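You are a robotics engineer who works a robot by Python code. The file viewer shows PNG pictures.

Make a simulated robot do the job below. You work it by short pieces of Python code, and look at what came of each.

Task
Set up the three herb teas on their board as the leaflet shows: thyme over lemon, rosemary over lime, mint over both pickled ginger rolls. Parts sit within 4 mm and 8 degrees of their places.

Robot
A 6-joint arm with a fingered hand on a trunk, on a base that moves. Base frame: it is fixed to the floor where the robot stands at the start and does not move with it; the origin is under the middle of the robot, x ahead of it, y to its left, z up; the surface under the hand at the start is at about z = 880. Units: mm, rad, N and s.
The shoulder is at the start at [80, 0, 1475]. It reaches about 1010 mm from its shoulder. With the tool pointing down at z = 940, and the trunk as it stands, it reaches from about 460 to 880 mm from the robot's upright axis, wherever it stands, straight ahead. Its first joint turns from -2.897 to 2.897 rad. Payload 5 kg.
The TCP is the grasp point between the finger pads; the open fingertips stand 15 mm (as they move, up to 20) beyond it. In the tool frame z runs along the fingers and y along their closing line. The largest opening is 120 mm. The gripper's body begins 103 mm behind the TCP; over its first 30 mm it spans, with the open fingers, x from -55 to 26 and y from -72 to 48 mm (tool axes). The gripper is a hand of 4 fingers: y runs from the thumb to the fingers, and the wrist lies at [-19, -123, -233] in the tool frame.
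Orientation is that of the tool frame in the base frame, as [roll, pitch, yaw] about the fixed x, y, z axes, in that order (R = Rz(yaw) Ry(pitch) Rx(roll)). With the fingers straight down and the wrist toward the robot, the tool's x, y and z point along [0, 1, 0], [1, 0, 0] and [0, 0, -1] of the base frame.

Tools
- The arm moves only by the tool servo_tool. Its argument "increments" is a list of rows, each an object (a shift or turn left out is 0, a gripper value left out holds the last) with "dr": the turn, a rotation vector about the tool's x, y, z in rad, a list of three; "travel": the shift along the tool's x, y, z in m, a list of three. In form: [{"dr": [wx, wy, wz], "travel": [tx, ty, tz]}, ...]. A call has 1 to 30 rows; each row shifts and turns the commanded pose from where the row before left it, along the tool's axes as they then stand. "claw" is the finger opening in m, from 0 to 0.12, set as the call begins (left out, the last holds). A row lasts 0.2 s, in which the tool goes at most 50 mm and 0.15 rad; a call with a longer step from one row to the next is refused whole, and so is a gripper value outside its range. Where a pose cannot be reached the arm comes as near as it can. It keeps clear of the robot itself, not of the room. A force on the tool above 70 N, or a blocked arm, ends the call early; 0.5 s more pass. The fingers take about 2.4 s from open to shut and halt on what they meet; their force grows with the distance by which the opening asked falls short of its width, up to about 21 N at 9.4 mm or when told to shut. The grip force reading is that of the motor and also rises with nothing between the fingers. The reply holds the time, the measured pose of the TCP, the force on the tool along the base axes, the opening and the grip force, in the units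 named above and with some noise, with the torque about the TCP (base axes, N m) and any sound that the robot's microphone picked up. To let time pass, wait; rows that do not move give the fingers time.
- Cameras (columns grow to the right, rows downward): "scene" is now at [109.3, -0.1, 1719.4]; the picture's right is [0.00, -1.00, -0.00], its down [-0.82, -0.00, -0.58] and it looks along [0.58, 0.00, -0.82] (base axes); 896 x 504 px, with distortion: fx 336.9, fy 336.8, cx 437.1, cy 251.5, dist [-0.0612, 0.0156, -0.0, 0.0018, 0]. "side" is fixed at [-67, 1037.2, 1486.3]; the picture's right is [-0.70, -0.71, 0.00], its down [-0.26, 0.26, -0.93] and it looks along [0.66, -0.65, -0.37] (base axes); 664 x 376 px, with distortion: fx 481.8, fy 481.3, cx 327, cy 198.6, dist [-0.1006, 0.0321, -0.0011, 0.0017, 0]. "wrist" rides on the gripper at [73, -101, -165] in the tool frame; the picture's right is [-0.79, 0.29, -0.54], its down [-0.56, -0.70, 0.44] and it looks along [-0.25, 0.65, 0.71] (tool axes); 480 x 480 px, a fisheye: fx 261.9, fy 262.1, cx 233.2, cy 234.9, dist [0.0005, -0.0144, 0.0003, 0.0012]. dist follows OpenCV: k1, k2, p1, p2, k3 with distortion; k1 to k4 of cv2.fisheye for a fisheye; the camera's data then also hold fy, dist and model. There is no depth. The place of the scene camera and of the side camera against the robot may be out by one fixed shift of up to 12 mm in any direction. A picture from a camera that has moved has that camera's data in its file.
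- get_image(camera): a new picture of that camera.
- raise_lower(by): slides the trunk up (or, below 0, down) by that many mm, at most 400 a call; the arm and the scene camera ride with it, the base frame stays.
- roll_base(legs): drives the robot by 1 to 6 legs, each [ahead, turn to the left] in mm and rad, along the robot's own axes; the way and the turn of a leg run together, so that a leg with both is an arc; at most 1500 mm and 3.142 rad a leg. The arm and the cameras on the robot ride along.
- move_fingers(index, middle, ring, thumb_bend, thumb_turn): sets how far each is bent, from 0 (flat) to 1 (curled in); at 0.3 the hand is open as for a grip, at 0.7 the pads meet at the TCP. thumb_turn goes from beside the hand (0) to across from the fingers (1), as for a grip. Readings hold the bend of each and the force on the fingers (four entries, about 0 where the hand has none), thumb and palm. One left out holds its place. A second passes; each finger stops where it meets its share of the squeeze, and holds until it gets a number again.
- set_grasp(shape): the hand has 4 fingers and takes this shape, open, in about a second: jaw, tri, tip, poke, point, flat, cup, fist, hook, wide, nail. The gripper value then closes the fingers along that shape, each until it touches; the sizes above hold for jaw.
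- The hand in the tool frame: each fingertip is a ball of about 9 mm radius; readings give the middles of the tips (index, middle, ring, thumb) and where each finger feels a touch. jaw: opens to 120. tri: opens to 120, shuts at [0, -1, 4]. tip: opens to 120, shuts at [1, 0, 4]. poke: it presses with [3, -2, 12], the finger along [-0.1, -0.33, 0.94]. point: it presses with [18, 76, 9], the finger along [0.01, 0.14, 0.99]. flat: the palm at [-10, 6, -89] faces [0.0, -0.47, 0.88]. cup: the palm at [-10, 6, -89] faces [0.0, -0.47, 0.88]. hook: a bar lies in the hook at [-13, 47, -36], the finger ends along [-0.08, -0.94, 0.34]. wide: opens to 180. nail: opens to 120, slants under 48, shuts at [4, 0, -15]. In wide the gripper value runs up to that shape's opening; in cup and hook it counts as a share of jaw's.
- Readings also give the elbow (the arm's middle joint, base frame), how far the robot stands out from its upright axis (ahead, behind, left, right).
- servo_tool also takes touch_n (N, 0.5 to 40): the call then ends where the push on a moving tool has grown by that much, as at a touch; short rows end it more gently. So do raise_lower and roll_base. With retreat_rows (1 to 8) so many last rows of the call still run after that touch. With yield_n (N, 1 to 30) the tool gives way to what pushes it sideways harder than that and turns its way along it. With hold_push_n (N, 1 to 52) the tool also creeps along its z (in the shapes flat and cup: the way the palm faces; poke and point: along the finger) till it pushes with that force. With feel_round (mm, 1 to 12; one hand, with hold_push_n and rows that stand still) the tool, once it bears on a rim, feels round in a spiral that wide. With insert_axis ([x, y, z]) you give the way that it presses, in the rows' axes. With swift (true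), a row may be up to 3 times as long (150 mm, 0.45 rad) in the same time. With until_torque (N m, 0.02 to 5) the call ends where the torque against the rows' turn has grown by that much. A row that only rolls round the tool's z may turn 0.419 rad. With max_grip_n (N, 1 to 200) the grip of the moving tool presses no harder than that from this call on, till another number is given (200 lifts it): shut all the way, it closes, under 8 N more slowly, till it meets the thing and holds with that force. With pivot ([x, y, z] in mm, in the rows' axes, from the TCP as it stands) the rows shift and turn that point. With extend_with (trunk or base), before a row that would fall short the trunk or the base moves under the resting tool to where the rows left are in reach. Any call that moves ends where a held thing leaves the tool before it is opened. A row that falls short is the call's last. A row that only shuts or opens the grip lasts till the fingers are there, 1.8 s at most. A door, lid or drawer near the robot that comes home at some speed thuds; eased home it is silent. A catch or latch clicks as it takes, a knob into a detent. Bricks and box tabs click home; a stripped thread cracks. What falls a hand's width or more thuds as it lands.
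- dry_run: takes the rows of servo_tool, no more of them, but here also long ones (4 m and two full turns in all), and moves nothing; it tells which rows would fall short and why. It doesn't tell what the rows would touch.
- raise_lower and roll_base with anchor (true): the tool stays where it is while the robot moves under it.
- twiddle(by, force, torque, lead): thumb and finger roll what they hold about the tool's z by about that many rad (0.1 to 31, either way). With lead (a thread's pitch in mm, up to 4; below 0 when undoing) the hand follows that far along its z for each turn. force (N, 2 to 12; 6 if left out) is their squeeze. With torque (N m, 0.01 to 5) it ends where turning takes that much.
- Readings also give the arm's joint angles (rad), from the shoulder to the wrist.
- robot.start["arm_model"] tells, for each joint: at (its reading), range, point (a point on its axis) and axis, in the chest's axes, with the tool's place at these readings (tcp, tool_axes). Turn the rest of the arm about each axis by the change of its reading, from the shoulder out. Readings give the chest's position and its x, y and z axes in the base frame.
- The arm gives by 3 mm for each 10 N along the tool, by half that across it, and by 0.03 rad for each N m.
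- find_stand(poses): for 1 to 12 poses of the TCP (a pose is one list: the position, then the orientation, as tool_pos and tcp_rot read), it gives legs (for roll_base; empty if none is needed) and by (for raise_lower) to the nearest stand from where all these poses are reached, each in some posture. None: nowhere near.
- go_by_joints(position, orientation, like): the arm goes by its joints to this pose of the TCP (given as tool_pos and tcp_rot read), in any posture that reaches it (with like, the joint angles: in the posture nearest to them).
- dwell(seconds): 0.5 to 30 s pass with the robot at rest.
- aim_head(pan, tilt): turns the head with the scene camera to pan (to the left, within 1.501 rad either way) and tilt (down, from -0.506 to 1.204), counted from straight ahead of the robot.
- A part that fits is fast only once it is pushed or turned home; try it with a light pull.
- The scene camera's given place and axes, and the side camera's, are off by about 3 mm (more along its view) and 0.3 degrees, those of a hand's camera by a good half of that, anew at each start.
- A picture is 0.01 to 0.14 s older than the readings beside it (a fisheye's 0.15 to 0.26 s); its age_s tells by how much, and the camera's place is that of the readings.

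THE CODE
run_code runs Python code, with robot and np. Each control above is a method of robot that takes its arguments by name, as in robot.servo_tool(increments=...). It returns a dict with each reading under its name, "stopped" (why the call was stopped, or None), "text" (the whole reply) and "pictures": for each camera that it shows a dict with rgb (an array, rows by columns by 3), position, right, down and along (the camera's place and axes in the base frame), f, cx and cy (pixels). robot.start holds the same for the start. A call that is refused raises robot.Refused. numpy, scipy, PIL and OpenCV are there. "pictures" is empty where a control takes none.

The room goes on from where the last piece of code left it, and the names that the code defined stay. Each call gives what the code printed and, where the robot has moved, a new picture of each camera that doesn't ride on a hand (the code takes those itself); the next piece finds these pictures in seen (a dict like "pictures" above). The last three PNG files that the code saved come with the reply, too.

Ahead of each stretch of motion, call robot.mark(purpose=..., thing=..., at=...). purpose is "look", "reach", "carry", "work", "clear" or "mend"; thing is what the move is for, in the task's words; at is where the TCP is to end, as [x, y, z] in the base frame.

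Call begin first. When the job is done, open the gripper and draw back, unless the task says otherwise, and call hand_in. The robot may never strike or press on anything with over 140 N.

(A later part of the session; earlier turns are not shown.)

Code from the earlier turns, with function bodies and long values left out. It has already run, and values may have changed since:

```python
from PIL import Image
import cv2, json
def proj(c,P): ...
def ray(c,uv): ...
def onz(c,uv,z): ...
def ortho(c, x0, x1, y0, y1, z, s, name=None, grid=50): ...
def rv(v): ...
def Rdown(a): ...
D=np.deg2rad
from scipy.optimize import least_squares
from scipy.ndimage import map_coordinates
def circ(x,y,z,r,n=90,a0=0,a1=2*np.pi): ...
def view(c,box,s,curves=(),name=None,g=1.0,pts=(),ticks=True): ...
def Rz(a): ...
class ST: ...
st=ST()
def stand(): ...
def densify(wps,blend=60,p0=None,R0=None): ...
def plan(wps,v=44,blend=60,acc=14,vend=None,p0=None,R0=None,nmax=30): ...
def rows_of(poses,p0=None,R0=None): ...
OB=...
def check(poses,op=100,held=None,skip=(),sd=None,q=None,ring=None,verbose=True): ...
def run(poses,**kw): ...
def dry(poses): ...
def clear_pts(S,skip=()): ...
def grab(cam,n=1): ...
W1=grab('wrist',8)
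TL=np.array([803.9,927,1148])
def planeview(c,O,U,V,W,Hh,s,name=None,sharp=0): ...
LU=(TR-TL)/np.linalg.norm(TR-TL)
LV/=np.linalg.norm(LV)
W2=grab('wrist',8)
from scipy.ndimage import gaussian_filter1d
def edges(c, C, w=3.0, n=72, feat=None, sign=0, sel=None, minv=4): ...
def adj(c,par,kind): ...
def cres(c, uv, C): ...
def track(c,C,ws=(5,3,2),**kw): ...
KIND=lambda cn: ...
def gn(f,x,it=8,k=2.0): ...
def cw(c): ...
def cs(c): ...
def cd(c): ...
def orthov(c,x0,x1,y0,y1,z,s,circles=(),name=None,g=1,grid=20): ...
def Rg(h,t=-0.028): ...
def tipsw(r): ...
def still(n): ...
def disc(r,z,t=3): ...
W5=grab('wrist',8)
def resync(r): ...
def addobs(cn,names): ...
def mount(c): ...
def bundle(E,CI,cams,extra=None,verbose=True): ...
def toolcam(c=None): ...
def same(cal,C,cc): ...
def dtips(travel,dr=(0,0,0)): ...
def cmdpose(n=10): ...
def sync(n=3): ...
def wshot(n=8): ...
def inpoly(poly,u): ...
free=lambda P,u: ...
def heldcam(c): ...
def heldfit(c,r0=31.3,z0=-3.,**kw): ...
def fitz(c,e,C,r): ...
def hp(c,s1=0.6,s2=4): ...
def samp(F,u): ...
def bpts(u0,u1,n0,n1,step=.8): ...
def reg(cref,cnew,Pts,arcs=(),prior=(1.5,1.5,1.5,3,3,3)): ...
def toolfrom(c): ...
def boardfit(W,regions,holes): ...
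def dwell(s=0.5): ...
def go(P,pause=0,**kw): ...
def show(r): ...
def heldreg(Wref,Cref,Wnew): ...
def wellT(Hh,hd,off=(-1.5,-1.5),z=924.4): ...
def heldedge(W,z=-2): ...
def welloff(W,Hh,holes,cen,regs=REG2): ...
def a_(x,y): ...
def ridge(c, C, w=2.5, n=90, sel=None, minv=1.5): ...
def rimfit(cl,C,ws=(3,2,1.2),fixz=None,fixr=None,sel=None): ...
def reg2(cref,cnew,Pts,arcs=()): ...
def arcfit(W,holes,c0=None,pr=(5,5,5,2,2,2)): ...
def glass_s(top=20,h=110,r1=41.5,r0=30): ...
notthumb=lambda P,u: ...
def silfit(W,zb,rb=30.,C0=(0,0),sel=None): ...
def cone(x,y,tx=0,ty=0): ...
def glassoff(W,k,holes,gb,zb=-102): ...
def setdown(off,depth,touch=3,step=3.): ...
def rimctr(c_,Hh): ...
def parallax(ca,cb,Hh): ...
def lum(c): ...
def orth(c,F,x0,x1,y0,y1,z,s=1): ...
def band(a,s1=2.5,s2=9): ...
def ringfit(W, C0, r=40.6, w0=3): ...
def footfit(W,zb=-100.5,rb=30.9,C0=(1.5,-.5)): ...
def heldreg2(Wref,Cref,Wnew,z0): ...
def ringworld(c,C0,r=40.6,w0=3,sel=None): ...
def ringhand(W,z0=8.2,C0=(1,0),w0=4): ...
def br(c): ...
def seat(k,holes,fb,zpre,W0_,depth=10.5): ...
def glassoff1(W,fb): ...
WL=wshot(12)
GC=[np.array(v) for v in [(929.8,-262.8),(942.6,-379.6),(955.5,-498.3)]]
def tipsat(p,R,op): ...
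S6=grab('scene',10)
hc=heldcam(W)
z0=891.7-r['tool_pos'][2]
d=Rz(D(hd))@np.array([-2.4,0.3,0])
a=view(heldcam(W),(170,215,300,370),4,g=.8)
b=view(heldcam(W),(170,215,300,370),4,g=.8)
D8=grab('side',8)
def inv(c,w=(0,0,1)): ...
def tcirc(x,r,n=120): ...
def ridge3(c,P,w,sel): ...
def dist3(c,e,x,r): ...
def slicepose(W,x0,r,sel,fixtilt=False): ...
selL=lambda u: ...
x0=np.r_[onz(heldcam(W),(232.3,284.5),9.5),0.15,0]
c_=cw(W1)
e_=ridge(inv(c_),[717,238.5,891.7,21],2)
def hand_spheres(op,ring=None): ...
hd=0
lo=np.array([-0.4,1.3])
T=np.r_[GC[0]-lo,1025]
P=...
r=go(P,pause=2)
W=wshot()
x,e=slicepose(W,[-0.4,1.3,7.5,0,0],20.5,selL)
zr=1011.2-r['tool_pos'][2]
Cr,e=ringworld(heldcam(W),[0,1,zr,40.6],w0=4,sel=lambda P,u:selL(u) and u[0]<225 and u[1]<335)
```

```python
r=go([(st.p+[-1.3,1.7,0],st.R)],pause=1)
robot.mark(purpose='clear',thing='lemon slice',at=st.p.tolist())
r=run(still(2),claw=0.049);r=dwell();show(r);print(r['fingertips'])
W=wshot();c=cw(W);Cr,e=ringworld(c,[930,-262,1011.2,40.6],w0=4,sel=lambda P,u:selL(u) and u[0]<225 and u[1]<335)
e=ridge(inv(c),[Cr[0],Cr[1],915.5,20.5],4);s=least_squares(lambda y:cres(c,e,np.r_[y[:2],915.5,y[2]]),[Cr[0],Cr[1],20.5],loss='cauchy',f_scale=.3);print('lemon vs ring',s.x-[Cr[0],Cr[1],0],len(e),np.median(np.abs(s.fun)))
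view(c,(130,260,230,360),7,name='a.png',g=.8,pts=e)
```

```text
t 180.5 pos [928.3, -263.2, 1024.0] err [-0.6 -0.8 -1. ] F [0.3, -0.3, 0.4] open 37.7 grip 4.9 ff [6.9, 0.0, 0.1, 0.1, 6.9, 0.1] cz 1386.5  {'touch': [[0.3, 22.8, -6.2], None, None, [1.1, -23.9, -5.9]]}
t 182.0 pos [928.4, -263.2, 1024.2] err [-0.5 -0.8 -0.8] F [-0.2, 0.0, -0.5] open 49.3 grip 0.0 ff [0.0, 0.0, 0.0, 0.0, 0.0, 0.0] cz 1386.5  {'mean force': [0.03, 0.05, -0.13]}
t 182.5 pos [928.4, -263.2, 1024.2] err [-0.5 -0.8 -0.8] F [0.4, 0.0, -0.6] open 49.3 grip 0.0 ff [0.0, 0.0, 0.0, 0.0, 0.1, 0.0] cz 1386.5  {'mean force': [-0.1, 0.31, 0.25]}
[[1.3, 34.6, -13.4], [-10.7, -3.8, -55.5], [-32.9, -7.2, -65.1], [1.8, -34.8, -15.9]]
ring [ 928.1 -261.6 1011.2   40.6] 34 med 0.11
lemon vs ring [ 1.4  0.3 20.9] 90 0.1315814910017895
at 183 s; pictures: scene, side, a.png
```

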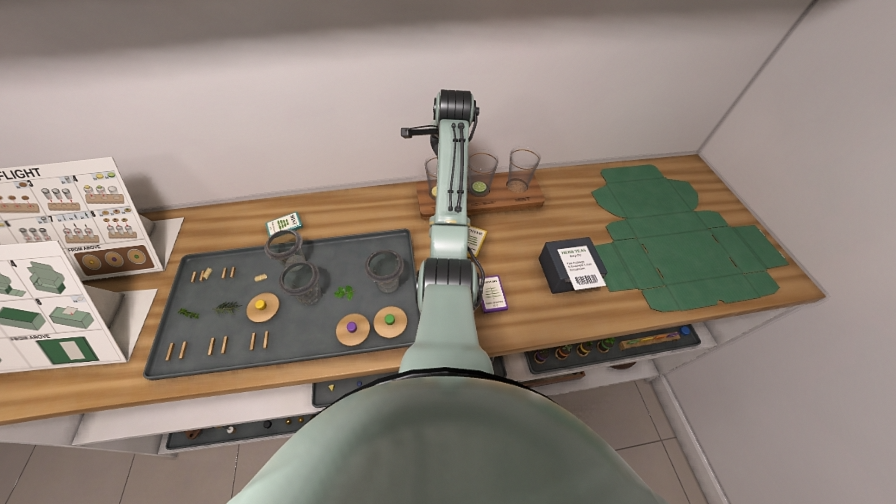

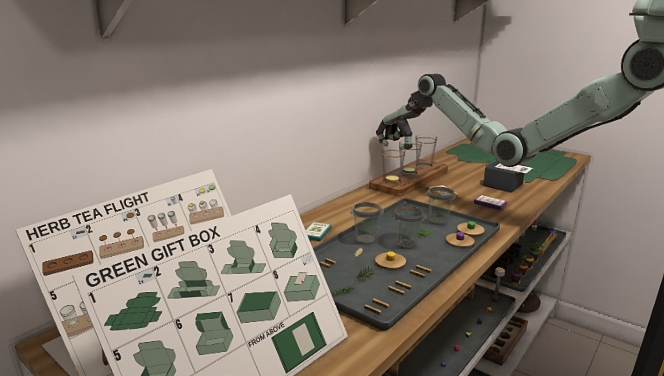

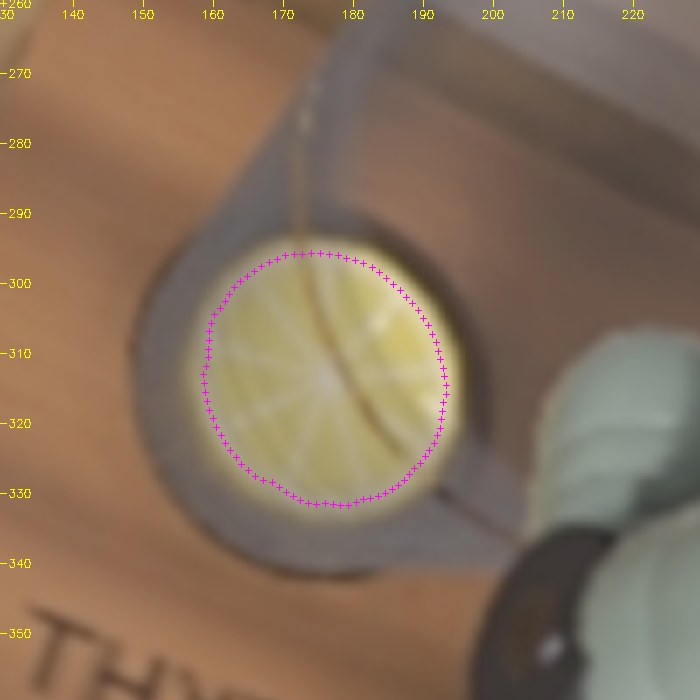

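```python
def hand_spheres(op,ring=None):
    nail=st.r['shape']=='nail' if ring is None else ring;h=op/2+9.5;out=[]
    def chain(pts,rs):
        pts=np.array(pts,float)
        for i in range(len(pts)-1):
            for t in(0,.33,.67): out.append(np.r_[pts[i]+(pts[i+1]-pts[i])*t,rs[i]+(rs[i+1]-rs[i])*t])
        out.append(np.r_[pts[-1],rs[-1]])
    if nail:
        chain([[8,35,-93],[5,44+.5*h,-54],[3,h+18,-28],[2,h,-13]],[12,11,10,9.5])
        chain([[0,-30,-115],[0,-34-.3*h,-66],[1,-h-21,-28],[2,-h,-14]],[17,15,12,11]);cur=(-12,-34)
    else:
        for x in(11,-11): chain([[x,35,-93],[x,38+.38*h,-50],[x,14+.8*h,-20],[x,h,5]],[11,11,10,9.5])
        chain([[0,-30,-115],[0,-30-.3*h,-60],[0,-h-4,-25],[0,-h,3]],[17,15,11,11]);cur=(-34,)
    for x in cur:
        for y,z in((35,-90),(34,-65),(30,-42),(8,-42),(-8,-60)): out.append(np.array([x,y,z,11]))
    for x in (10,-15,-42):
        for y,z in ((30,-100),(0,-118),(-30,-133),(-58,-146)): out.append(np.array([x,y,z,18]))
    out+= [np.array([-19,-80,-175,42]),np.array([-19,-123,-233,50]),np.array([78,-112,-178,28])]
    return np.array(out)
def blob(c,x0,x1,y0,y1,z,feat,thr=None,s=4):
    im=ortho(c,x0,x1,y0,y1,z,s).astype(float);F=im@np.array(feat);thr=thr if thr is not None else (np.percentile(F,20)+np.percentile(F,98))/2
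    m=(F>thr).astype(np.uint8);m=cv2.morphologyEx(m,cv2.MORPH_OPEN,np.ones((9,9)));n,lab,stt,cen=cv2.connectedComponentsWithStats(m);k=1+np.argmax(stt[1:,4])
    I,J=np.nonzero(lab==k);XY=np.c_[x1-(I+.5)/s,y1-(J+.5)/s];m_=XY.mean(0);w,V=np.linalg.eigh(np.cov(XY.T));a=V[:,1];L=(XY-m_)@V
    return m_,round(float(np.rad2deg(np.arctan(a[1]/a[0]))),1),np.ptp(L,axis=0)[::-1]
for c_ in(cw(W1),cw(W2),cw(W5),cs(S6)): print(blob(c_,645,688,188,235,893,[1,.3,-1]))
NP=np.array([3,0,-2.])
def Rl(h,lean=0,t=0): return Rdown(D(h))@rv([0,-D(lean),0])@rv([t,0,0])
GA=np.array([666.,211.]);RA=Rl(20,15)
T=np.r_[GA,886.2+26]-RA@NP
P=plan([(st.p+[-8,14,34],Rg(2,0),25),([790,60,1052],Rl(15,8),120),(T+[0,22,105],RA,60),(T,RA)],v=46,acc=12,vend=8)
check(P[1:],op=26);check([(T-[0,0,26],RA)],op=26)
```

```text
(array([664.5, 210.6]), -66.3, array([28.6, 15.6]))
(array([661.6, 209.1]), -57.9, array([38.7, 19.2]))
(array([668.6, 207.1]), -68.5, array([31.6, 15. ]))
(array([666.6, 209. ]), -74.7, array([31. , 16.3]))
18 rows; ik err 0.0 q4 1.37..1.67 q6 -1.69..-1.47 q2min 0.51 dqmax 0.09 | near: {'hand-i1': (10, 17), 'hand-G1': (31, 0), 'hand-wall': (28, 0), 'hand-top': (33, 17)}
1 rows; ik err 0.0 q4 1.40..1.40 q6 -1.42..-1.42 q2min 0.49 dqmax 0.00 | near: {'hand-i1': (10, 0), 'hand-top': (7, 0)}
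at 183 s; pictures: none, as the robot has not moved
```

```python
import inspect
print(OB)
S7=cs(grab('scene',6)); D7=cd(grab('side',6))
view(S7,(150,80,896,504),1.8,name='a.png',g=0.9)
view(D7,(200,100,600,330),3,name='b.png')
print([ (p.round(0)) for p,R in P])
print(st.r['text'])
```

```text
{'i1': (710, 130, 45, 983), 'i2': (612, 72, 45, 983), 'i3': (638, -121, 45, 983), 'box': (590, -590, 85, 960), 'G3': (955, -498, 43.5, 1025), 'G2': (943, -380, 43.5, 1025), 'G1': (931, -263, 43.5, 1025)}
[array([ 926., -258., 1035.]), array([ 920., -245., 1053.]), array([ 906., -214., 1058.]), array([ 889., -173., 1057.]), array([ 872., -132., 1056.]), array([ 854.,  -91., 1055.]), array([ 837.,  -50., 1055.]), array([ 819.,  -10., 1053.]), array([ 799.,   30., 1050.]), array([ 778.,   69., 1046.]), array([ 755.,  107., 1041.]), array([ 730.,  143., 1034.]), array([ 704.,  179., 1027.]), array([ 680.,  211., 1010.]), array([668., 220., 978.]), array([667., 216., 950.]), array([667., 212., 929.]), array([667., 209., 916.]), array([667., 208., 911.])]
time_s: 182.5
tool_pos: [928.4, -263.2, 1024.2]
tcp_rot: [3.139, 0.002, 1.572]
contact_force: [0.4, 0.0, -0.6]
mean force: [-0.1, 0.31, 0.25]
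torque: [-0.04, 0.0, 0.0]
opening: 49.3
gripper_force: 0.0
shape: nail
bend: [0.62, 0.93, 0.95, 0.42, 1.0]
finger forces: [0.0, 0.0, 0.0, 0.0, 0.1, 0.0]
fingertips: [[1.3, 34.6, -13.4], [-10.7, -3.8, -55.5], [-32.9, -7.2, -65.1], [1.8, -34.8, -15.9]]
joint angles: [0.04, 0.773, 0.0, 1.318, 0.052, -1.445, -0.079]
elbow: [495.7, -255.8, 1125.2]
trunk travel left (down, up): [-665.0, 175.0]
robot x, y, heading: [98.3, -222.5, -0.046]
stands out: [908.0, 296.0, 338.0, 338.0]
chest position: [101.1, -224.3, 1386.5]
chest axes: [[0.9989, -0.0461, -0.0001], [0.0461, 0.9989, 0.0], [0.0001, 0.0, 1.0]]
head pan, tilt: [0.003, 0.958]
at 183 s; pictures: a.png, b.png
```

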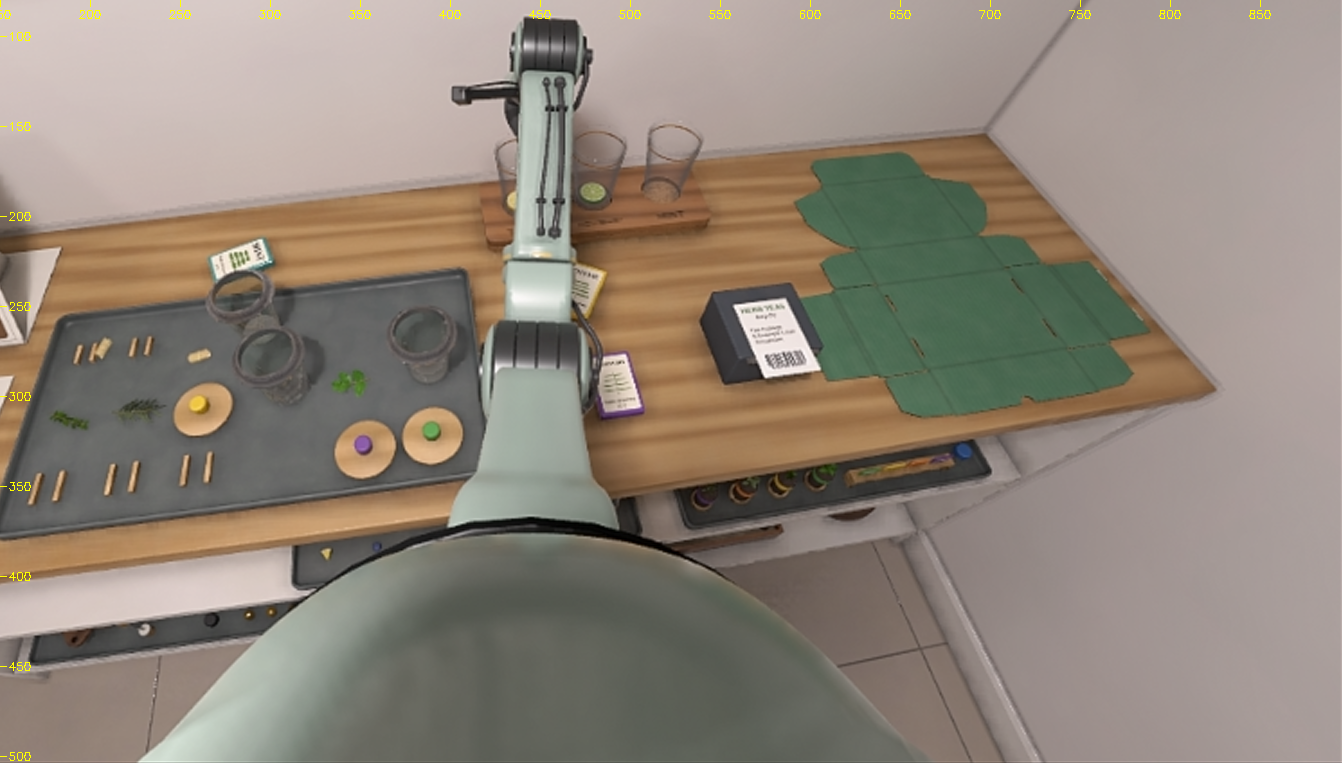

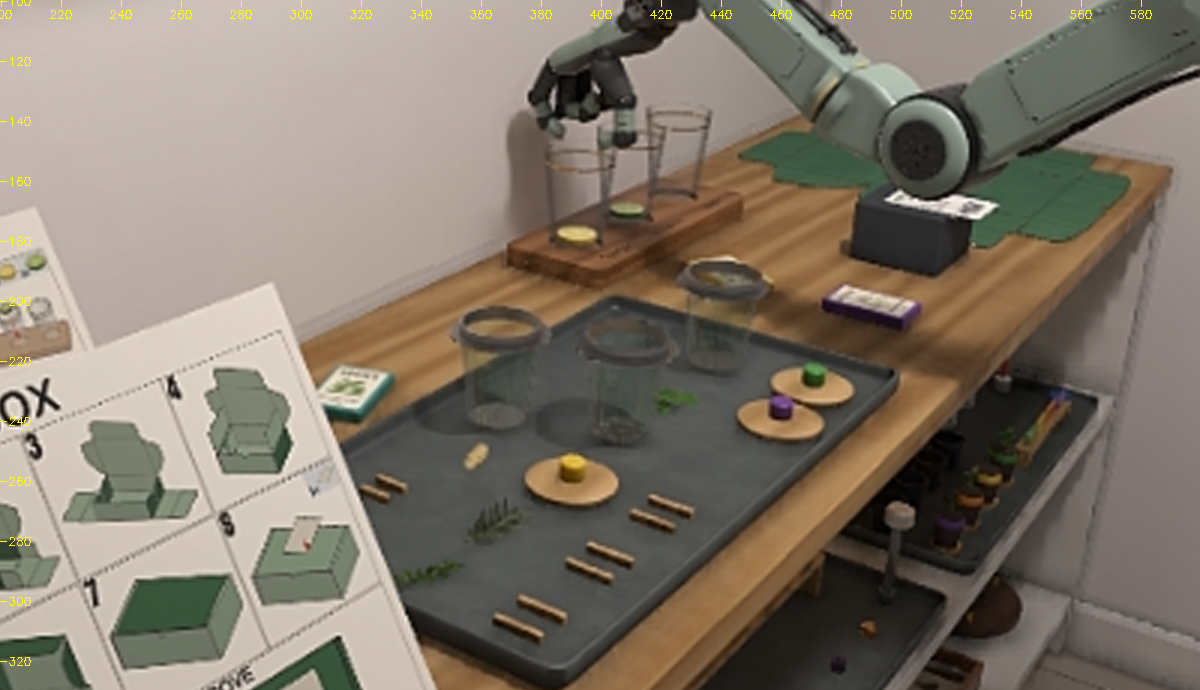

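```python
print(TL,LU,LV)
try:
    im=planeview(cw(WL),TL,LU,LV,430,310,3.4,'a.png',sharp=3)
except Exception as e: print(e)
im=planeview(cw(W2),TL,LU,LV,430,310,3.4,'b.png',sharp=3)
im=planeview(cw(W1),TL,LU,LV,430,310,3.4,'c.png',sharp=3)
```

```text
[ 803.9  927.  1148. ] [ 0.1 -1.   0. ] [-0.5 -0.1 -0.9]
at 183 s; pictures: a.png, b.png, c.png
```

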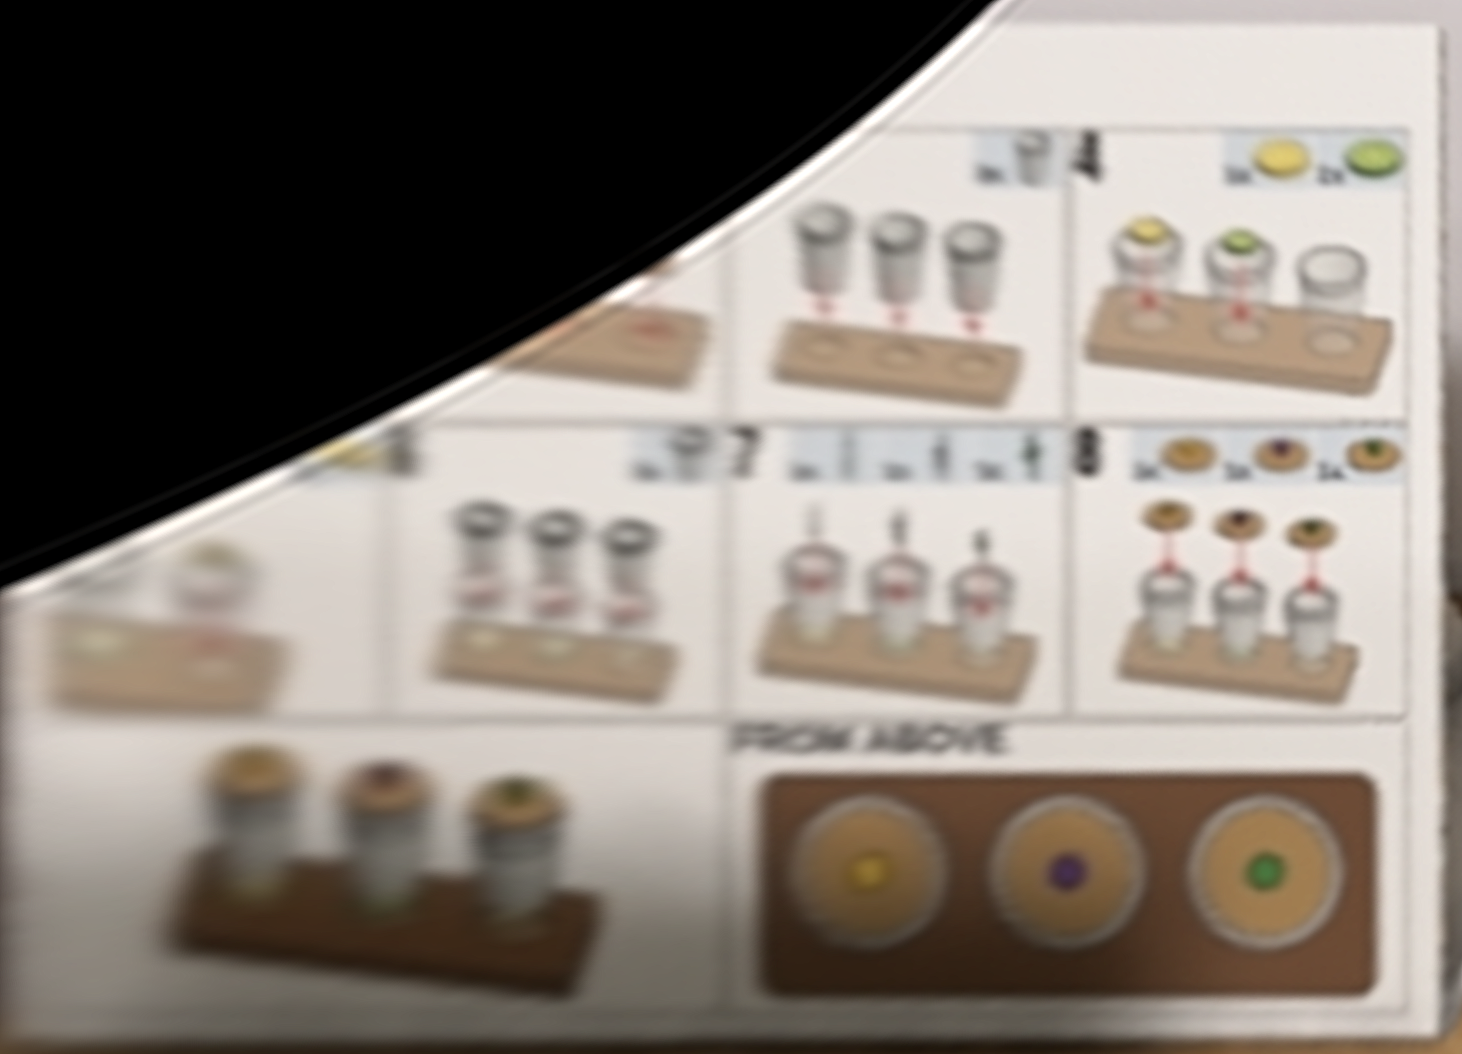

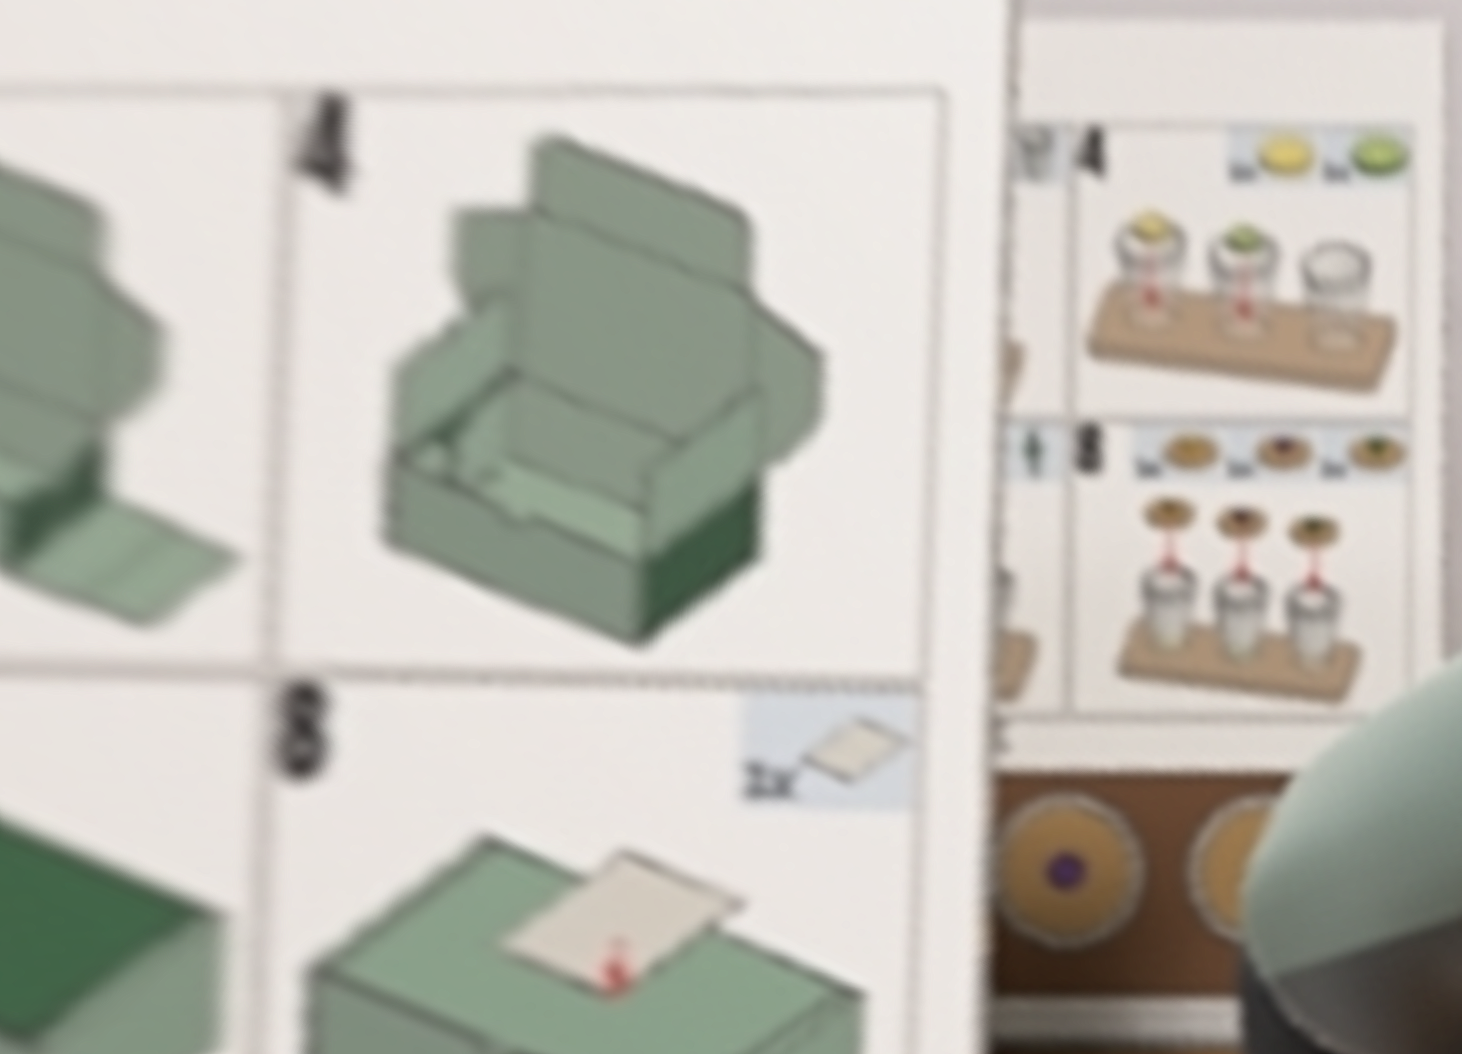

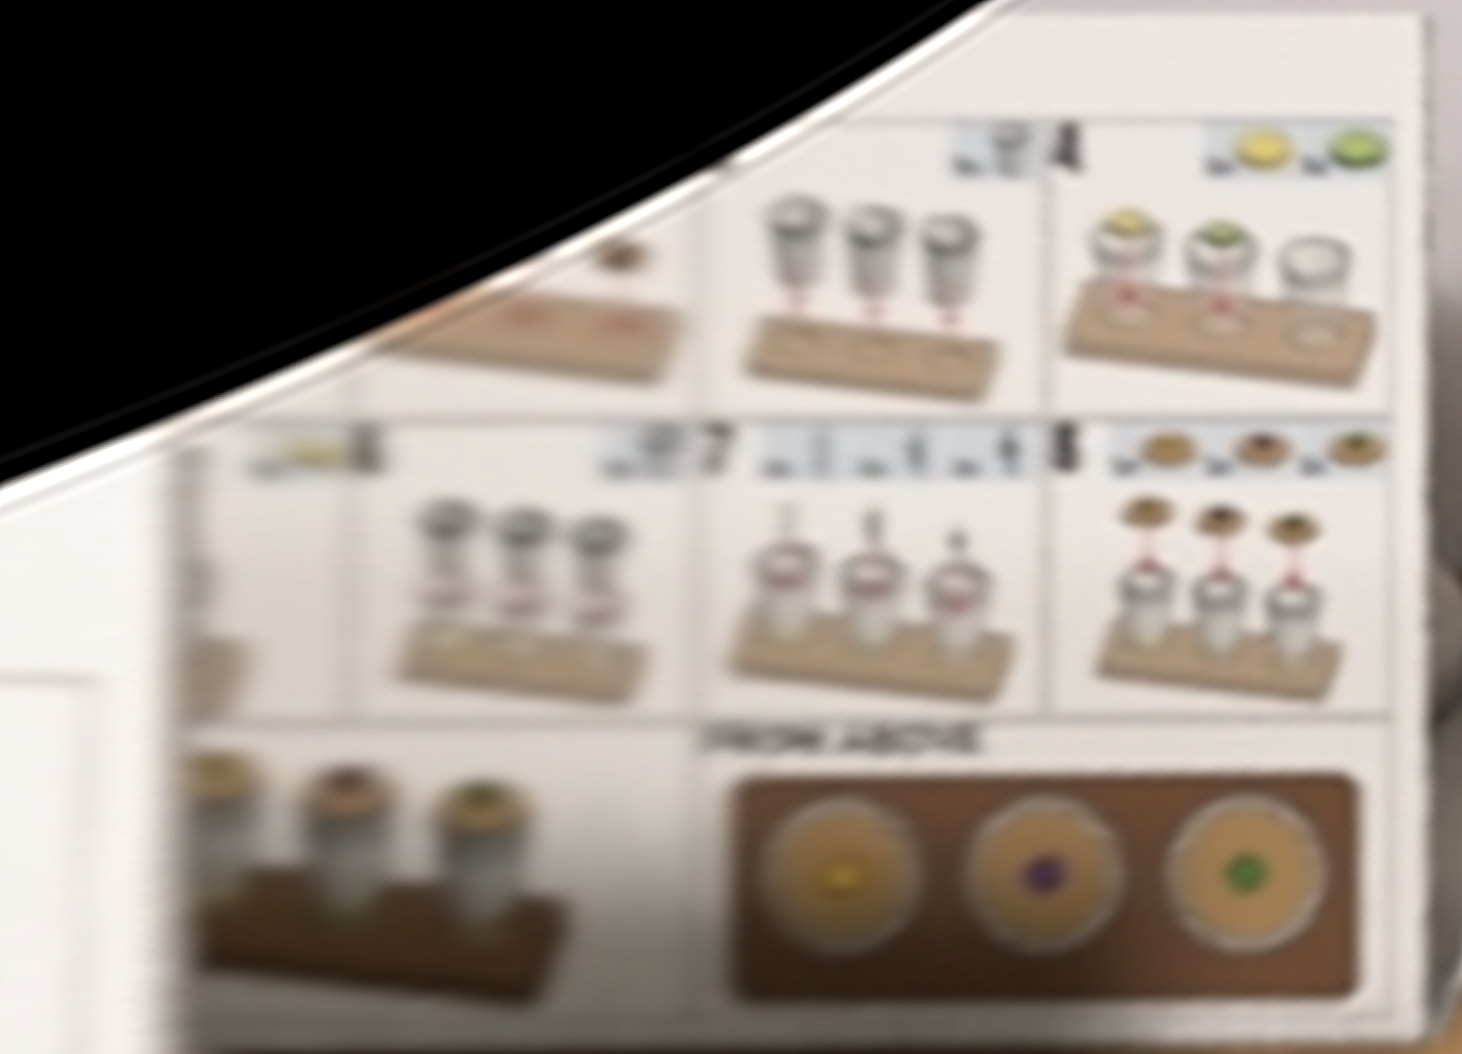

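```python
check(P,26)
print(P[-1][0],np.allclose(P[-1][1],RA),GA,NP)
robot.mark(purpose='reach',thing='first pickled ginger roll',at=[667,208,886])
r=go(P,pause=1,claw=0.026)
WA=wshot();cA=cw(WA)
view(cA,(100,60,400,360),3.5,name='a.png')
orthov(cA,630,710,170,250,893,10,circles=[(666,209.5,1)],name='b.png',grid=10)
```

```text
19 rows; ik err 0.0 q4 1.32..1.67 q6 -1.69..-1.47 q2min 0.51 dqmax 0.09 | near: {'hand-i1': (10, 18), 'hand-G1': (13, 0), 'hand-wall': (23, 0), 'hand-top': (33, 18)}
[667.2 207.8 911. ] True [666. 211.] [ 3.  0. -2.]
t 186.7 pos [666.7, 207.4, 911.5] err [-0.5 -0.4  0.5] F [0.8, -0.6, 0.1] open 26.4 grip 0.1 ff [0.0, 0.1, 0.0, 0.0, 0.0, 0.0] cz 1386.5
at 187 s; pictures: scene, side, a.png, b.png
```

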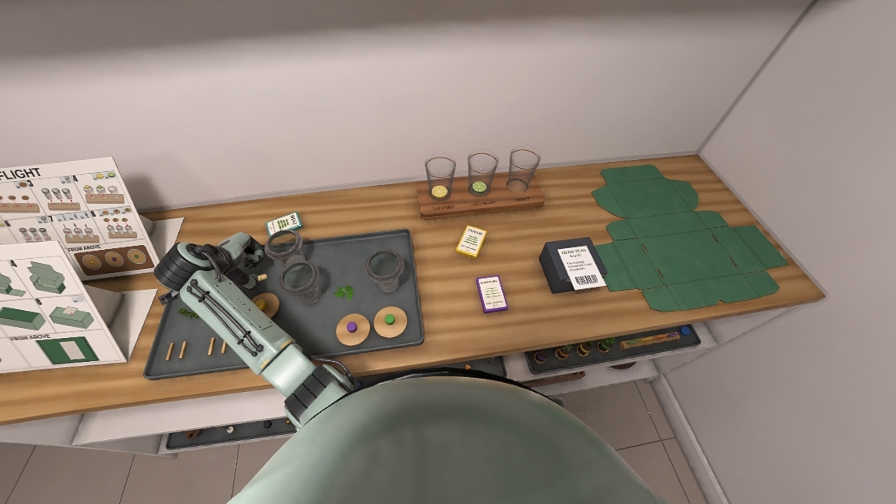

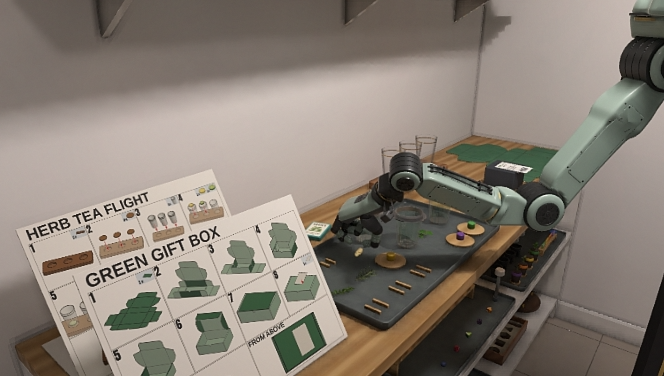

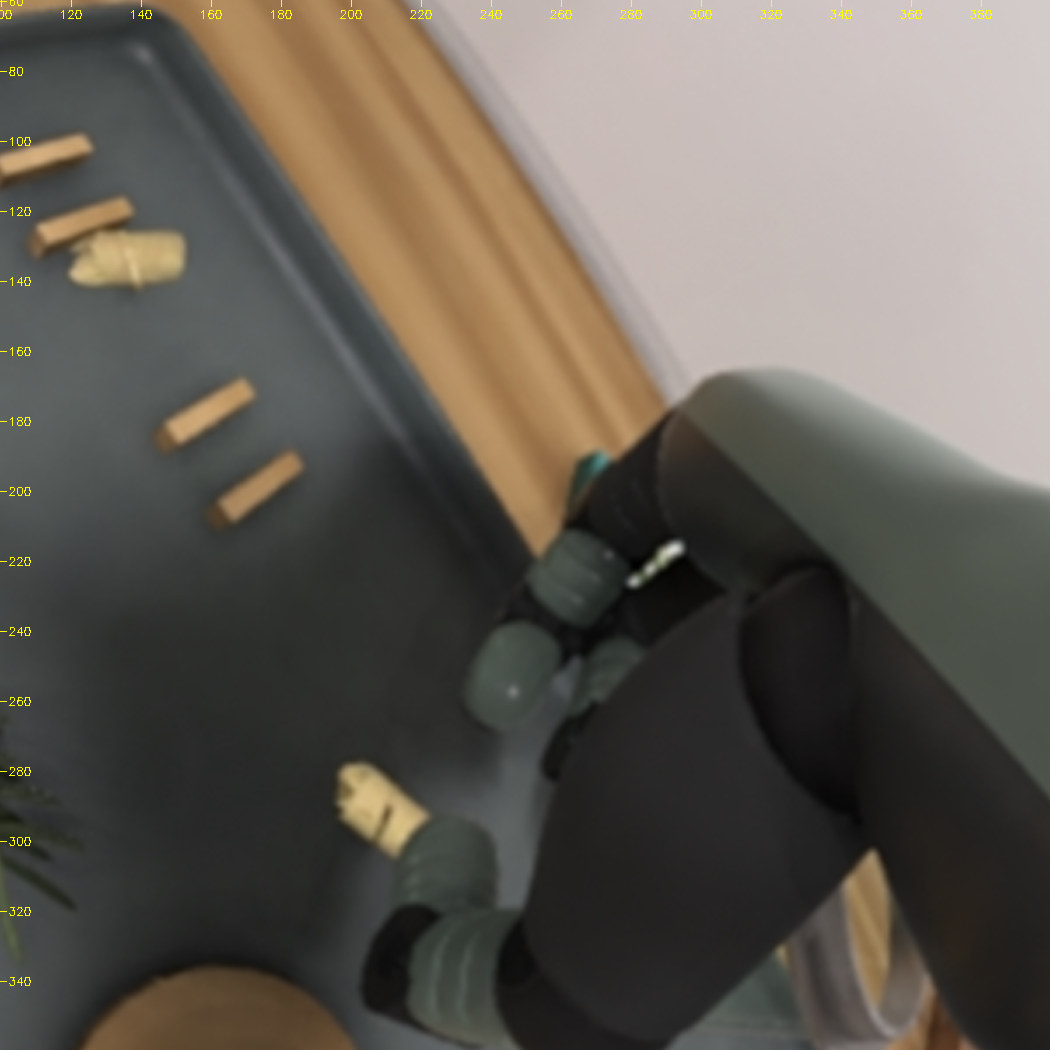

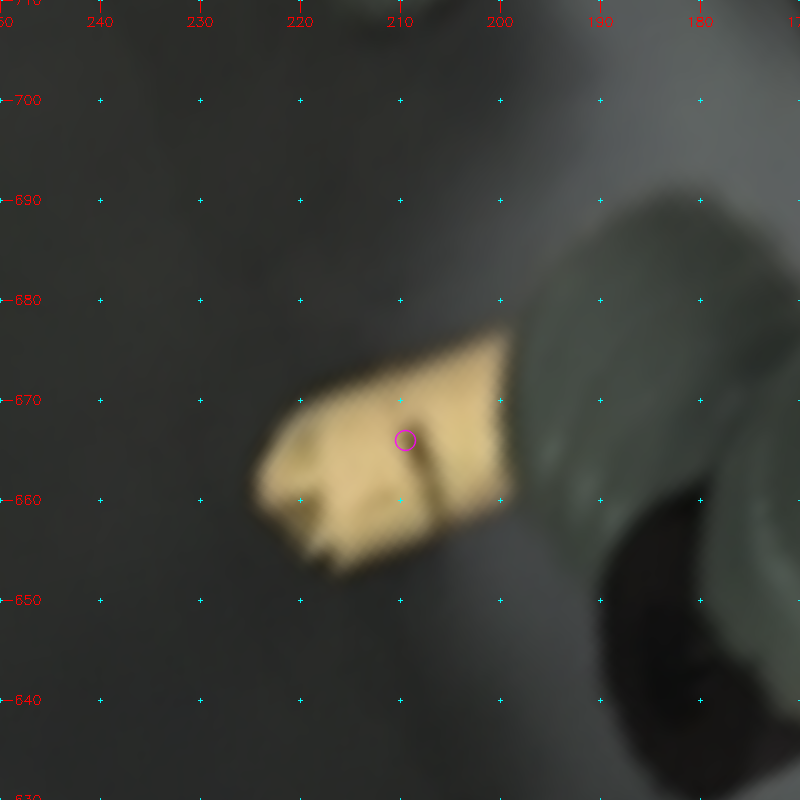

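```python
pA=np.array([665.8,210.3,887.0])-RA@NP
print(pA)
P=plan([(pA+[0,0,2],RA,0)],v=10,acc=8,vend=3)
check(P,26)
r=go(P)
r=run(still(5),hold_push_n=3);sync()
r=run(still(8),hold_push_n=3,claw=0.0,max_grip_n=5);sync()
print(r['fingertips'],r['finger forces'])
W=wshot(4);view(cw(W),(180,200,300,320),7,name='a.png')
```

```text
[667.  207.1 885.8]
4 rows; ik err 0.0 q4 1.41..1.44 q6 -1.46..-1.42 q2min 0.49 dqmax 0.02 | near: {'hand-i1': (9, 3), 'hand-top': (10, 3)}
t 187.9 pos [668.0, 206.3, 888.3] err [ 1.  -0.8  0.5] F [-0.9, 0.1, -0.2] open 26.4 grip 0.1 ff [0.0, 0.0, 0.1, 0.0, 0.0, 0.0] cz 1386.5  
t 189.2 pos [666.9, 205.9, 883.5] err [-0.1 -1.2 -4.3] F [0.1, 0.4, 2.0] open 26.4 grip 0.1 ff [0.0, 0.1, 0.0, 0.0, 1.5, 0.0] cz 1386.6  {'mean force': [0.21, 0.26, 0.29], 'touch': [None, None, None, [3.2, -53.3, -14.0]]}
sync [ 0.7 -2.1 -5.5] [ 0.1  0.2 -0.3]
t 192.5 pos [668.0, 204.5, 882.0] err [ 0.4 -0.5 -0.3] F [-0.2, 1.5, 2.3] open 10.4 grip 4.4 ff [6.8, 0.0, 0.0, 0.0, 4.5, 0.0] cz 1386.5  {'mean force': [-0.59, 0.73, 3.34], 'touch': [[5.7, 6.2, -11.7], None, None, [2.7, -8.8, -16.3]]}
sync [ 0.2 -0.3 -1.8] [ 0. -0.  0.]
[[5.0, 12.9, -15.0], [-10.7, -3.1, -68.0], [-33.0, -6.9, -76.7], [2.3, -17.3, -16.9]] [6.8, 0.0, 0.0, 0.0, 4.5, 0.0]
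at 193 s; pictures: scene, side, a.png
```

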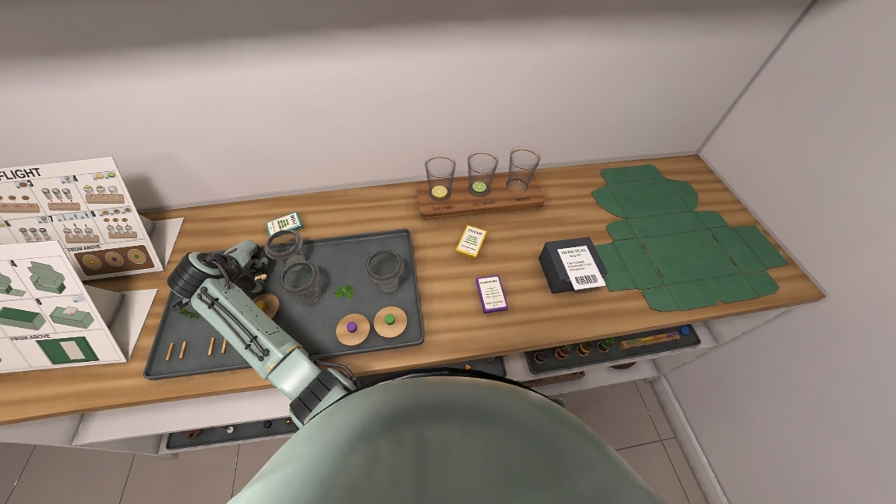

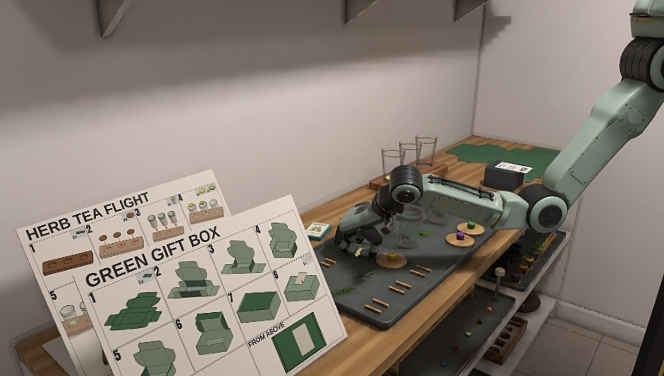

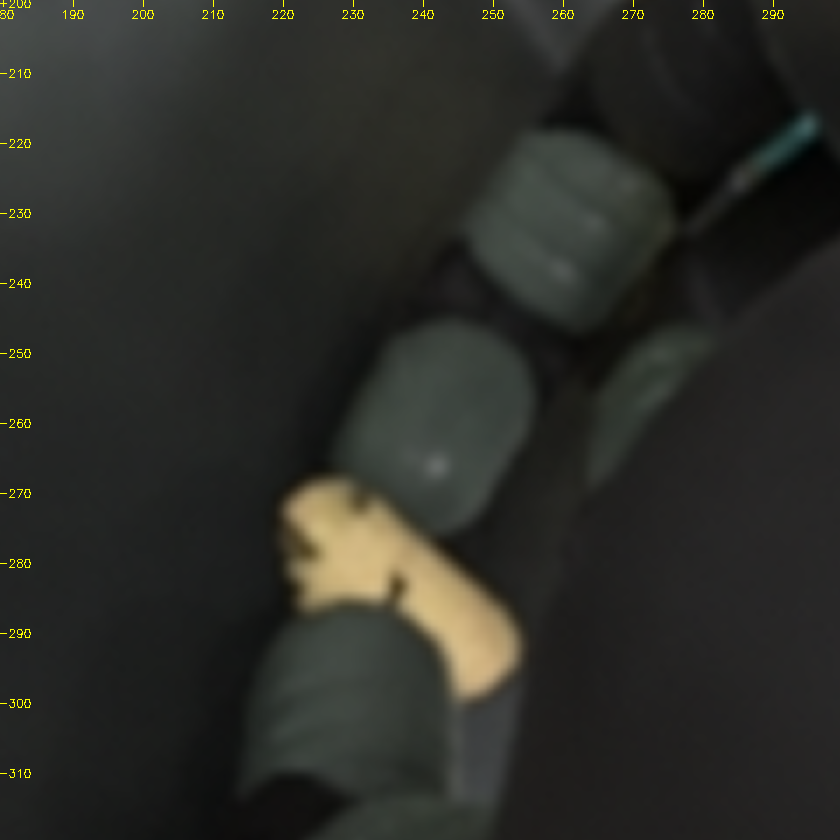

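```python
Wg1=W
# roll centre in tool frame
cW=cw(W);ends=onz(cW,[[222,276],[250,296]],893.4);print(ends, (ends.mean(0)-st.p)@st.R)
RC=(ends.mean(0)-st.p)@st.R
BN=np.array([np.cos(D(6)),np.sin(D(6))])
print(GC)
RR=Rl(6,15)
tgt=np.r_[np.array(GC[2])+7.5*BN,1050]
pr=tgt-RR@RC;print(pr)
p0=st.p.copy()
P1=plan([(p0+[-1,4,24],st.R,0)],v=9,acc=5,vend=9)
P2=plan([(p0+[0,14,150],Rl(20,15),60),(np.array([800,-150,1065]),Rl(8,15),80),(pr+[-8,15,28],RR,30),(pr,RR,0)],v=42,acc=12,vend=7,p0=P1[-1][0],R0=P1[-1][1])
P=P1+P2
check(P,14);print([p.round(0) for p,R in P])
```

```text
[[658.  220.4 893.4]
 [672.5 191.3 893.4]] [ -1.4  -2.  -12.9]
[array([ 929.8, -262.8]), array([ 942.6, -379.6]), array([ 955.5, -498.3])]
[ 965.2 -499.3 1037.2]
30 rows; ik err 0.0 q4 0.84..1.88 q6 -1.79..-1.18 q2min 0.49 dqmax 0.13 | near: {'hand-i1': (8, 0), 'hand-G3': (14, 29), 'hand-wall': (12, 29), 'hand-top': (7, 0)}
[array([668., 205., 885.]), array([667., 207., 892.]), array([667., 208., 899.]), array([667., 209., 905.]), array([667., 210., 916.]), array([667., 211., 939.]), array([667., 214., 974.]), array([ 672.,  206., 1013.]), array([ 684.,  174., 1034.]), array([ 697.,  136., 1038.]), array([ 711.,   98., 1042.]), array([ 725.,   59., 1045.]), array([ 739.,   21., 1049.]), array([ 752.,  -17., 1053.]), array([ 766.,  -55., 1056.]), array([ 780.,  -94., 1060.]), array([ 795., -132., 1062.]), array([ 810., -169., 1064.]), array([ 827., -207., 1065.]), array([ 844., -244., 1065.]), array([ 861., -281., 1065.]), array([ 879., -318., 1065.]), array([ 896., -354., 1065.]), array([ 914., -391., 1065.]), array([ 930., -426., 1065.]), array([ 944., -455., 1065.]), array([ 954., -478., 1061.]), array([ 961., -491., 1051.]), array([ 964., -497., 1041.]), array([ 965., -499., 1037.])]
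at 193 s; pictures: none, as the robot has not moved
```

```python
robot.mark(purpose='carry',thing='first pickled ginger roll',at=[965,-499,1018])
r=go(P);dwell()
print(st.r['fingertips'],st.r['finger forces'])
W=wshot();Wg2=W
view(cw(W),(130,170,370,400),4.5,curves=[circ(GC[2][0],GC[2][1],1011.2,40.6),circ(GC[2][0],GC[2][1],911,27.5)],name='a.png')
```

```text
t 199.0 pos [966.2, -500.2, 1037.8] err [ 1.  -0.9  0.6] F [0.1, -0.3, -0.2] open 9.4 grip 3.1 ff [3.2, 0.0, 0.0, 0.0, 3.3, 0.1] cz 1386.5  {'touch': [[5.4, 6.3, -13.7], None, None, [3.1, -9.4, -14.8]]}
[[5.0, 12.9, -15.0], [-10.9, -4.0, -64.1], [-31.8, -7.4, -71.4], [2.9, -17.0, -16.1]] [3.2, 0.1, 0.1, 0.0, 3.2, 0.0]
at 199 s; pictures: scene, side, a.png
```

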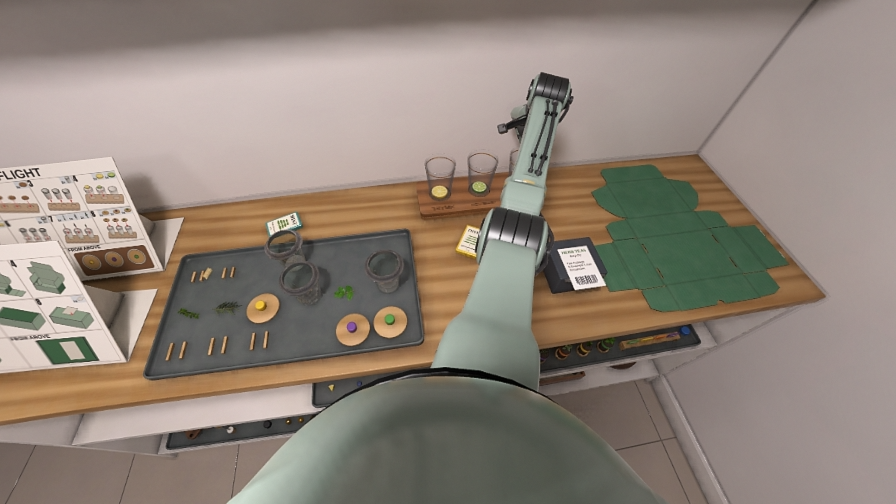

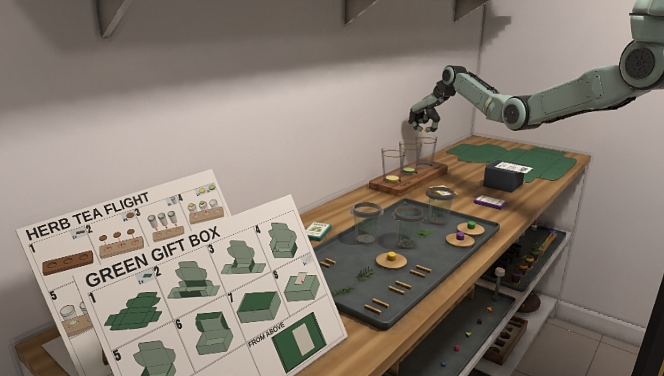

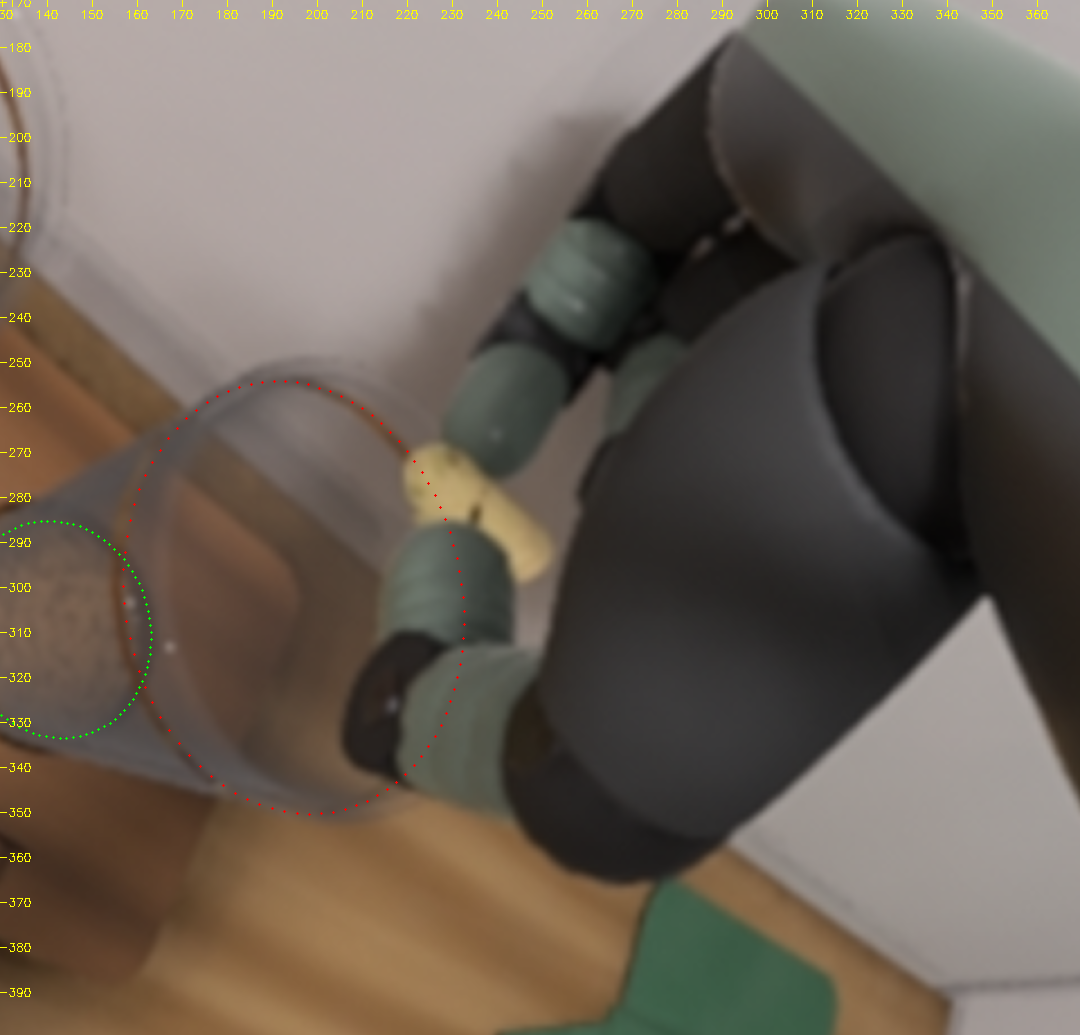

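```python
def intool(W,uv,P0,n):
    # intersect the pixel's ray with a plane (point P0, normal n) given in the tool frame
    h=heldcam(W);R=Rdown(0);o=R.T@np.array(h['position']);d=ray(h,uv)@R
    t=((np.array(P0)-o)@n)/(d@n);return o+d*t[:,None]
n_=RR.T@np.array([0,0,1.]);print(n_)
E=intool(W,[[222,275.5],[249,295.5]],[4,-1.6,-14.2],n_);print(E,E.mean(0))
RC=E.mean(0)
C,e=ringworld(cw(W),[GC[2][0],GC[2][1],1011.2,40.6],sel=lambda P,u:u[0]<218 and u[1]<342)
ax=RR@(E[0]-E[1]);az=np.rad2deg(np.arctan2(ax[1],ax[0]));print(az)
```

```text
[-0.3  0.  -1. ]
[[ 15.5  -4.9 -17.3]
 [-14.4  -1.8  -9.3]] [  0.6  -3.3 -13.3]
ring [ 954.8 -497.2 1011.2   40.6] 43 med 0.10
101.7475039005308
at 199 s; pictures: none, as the robot has not moved
```

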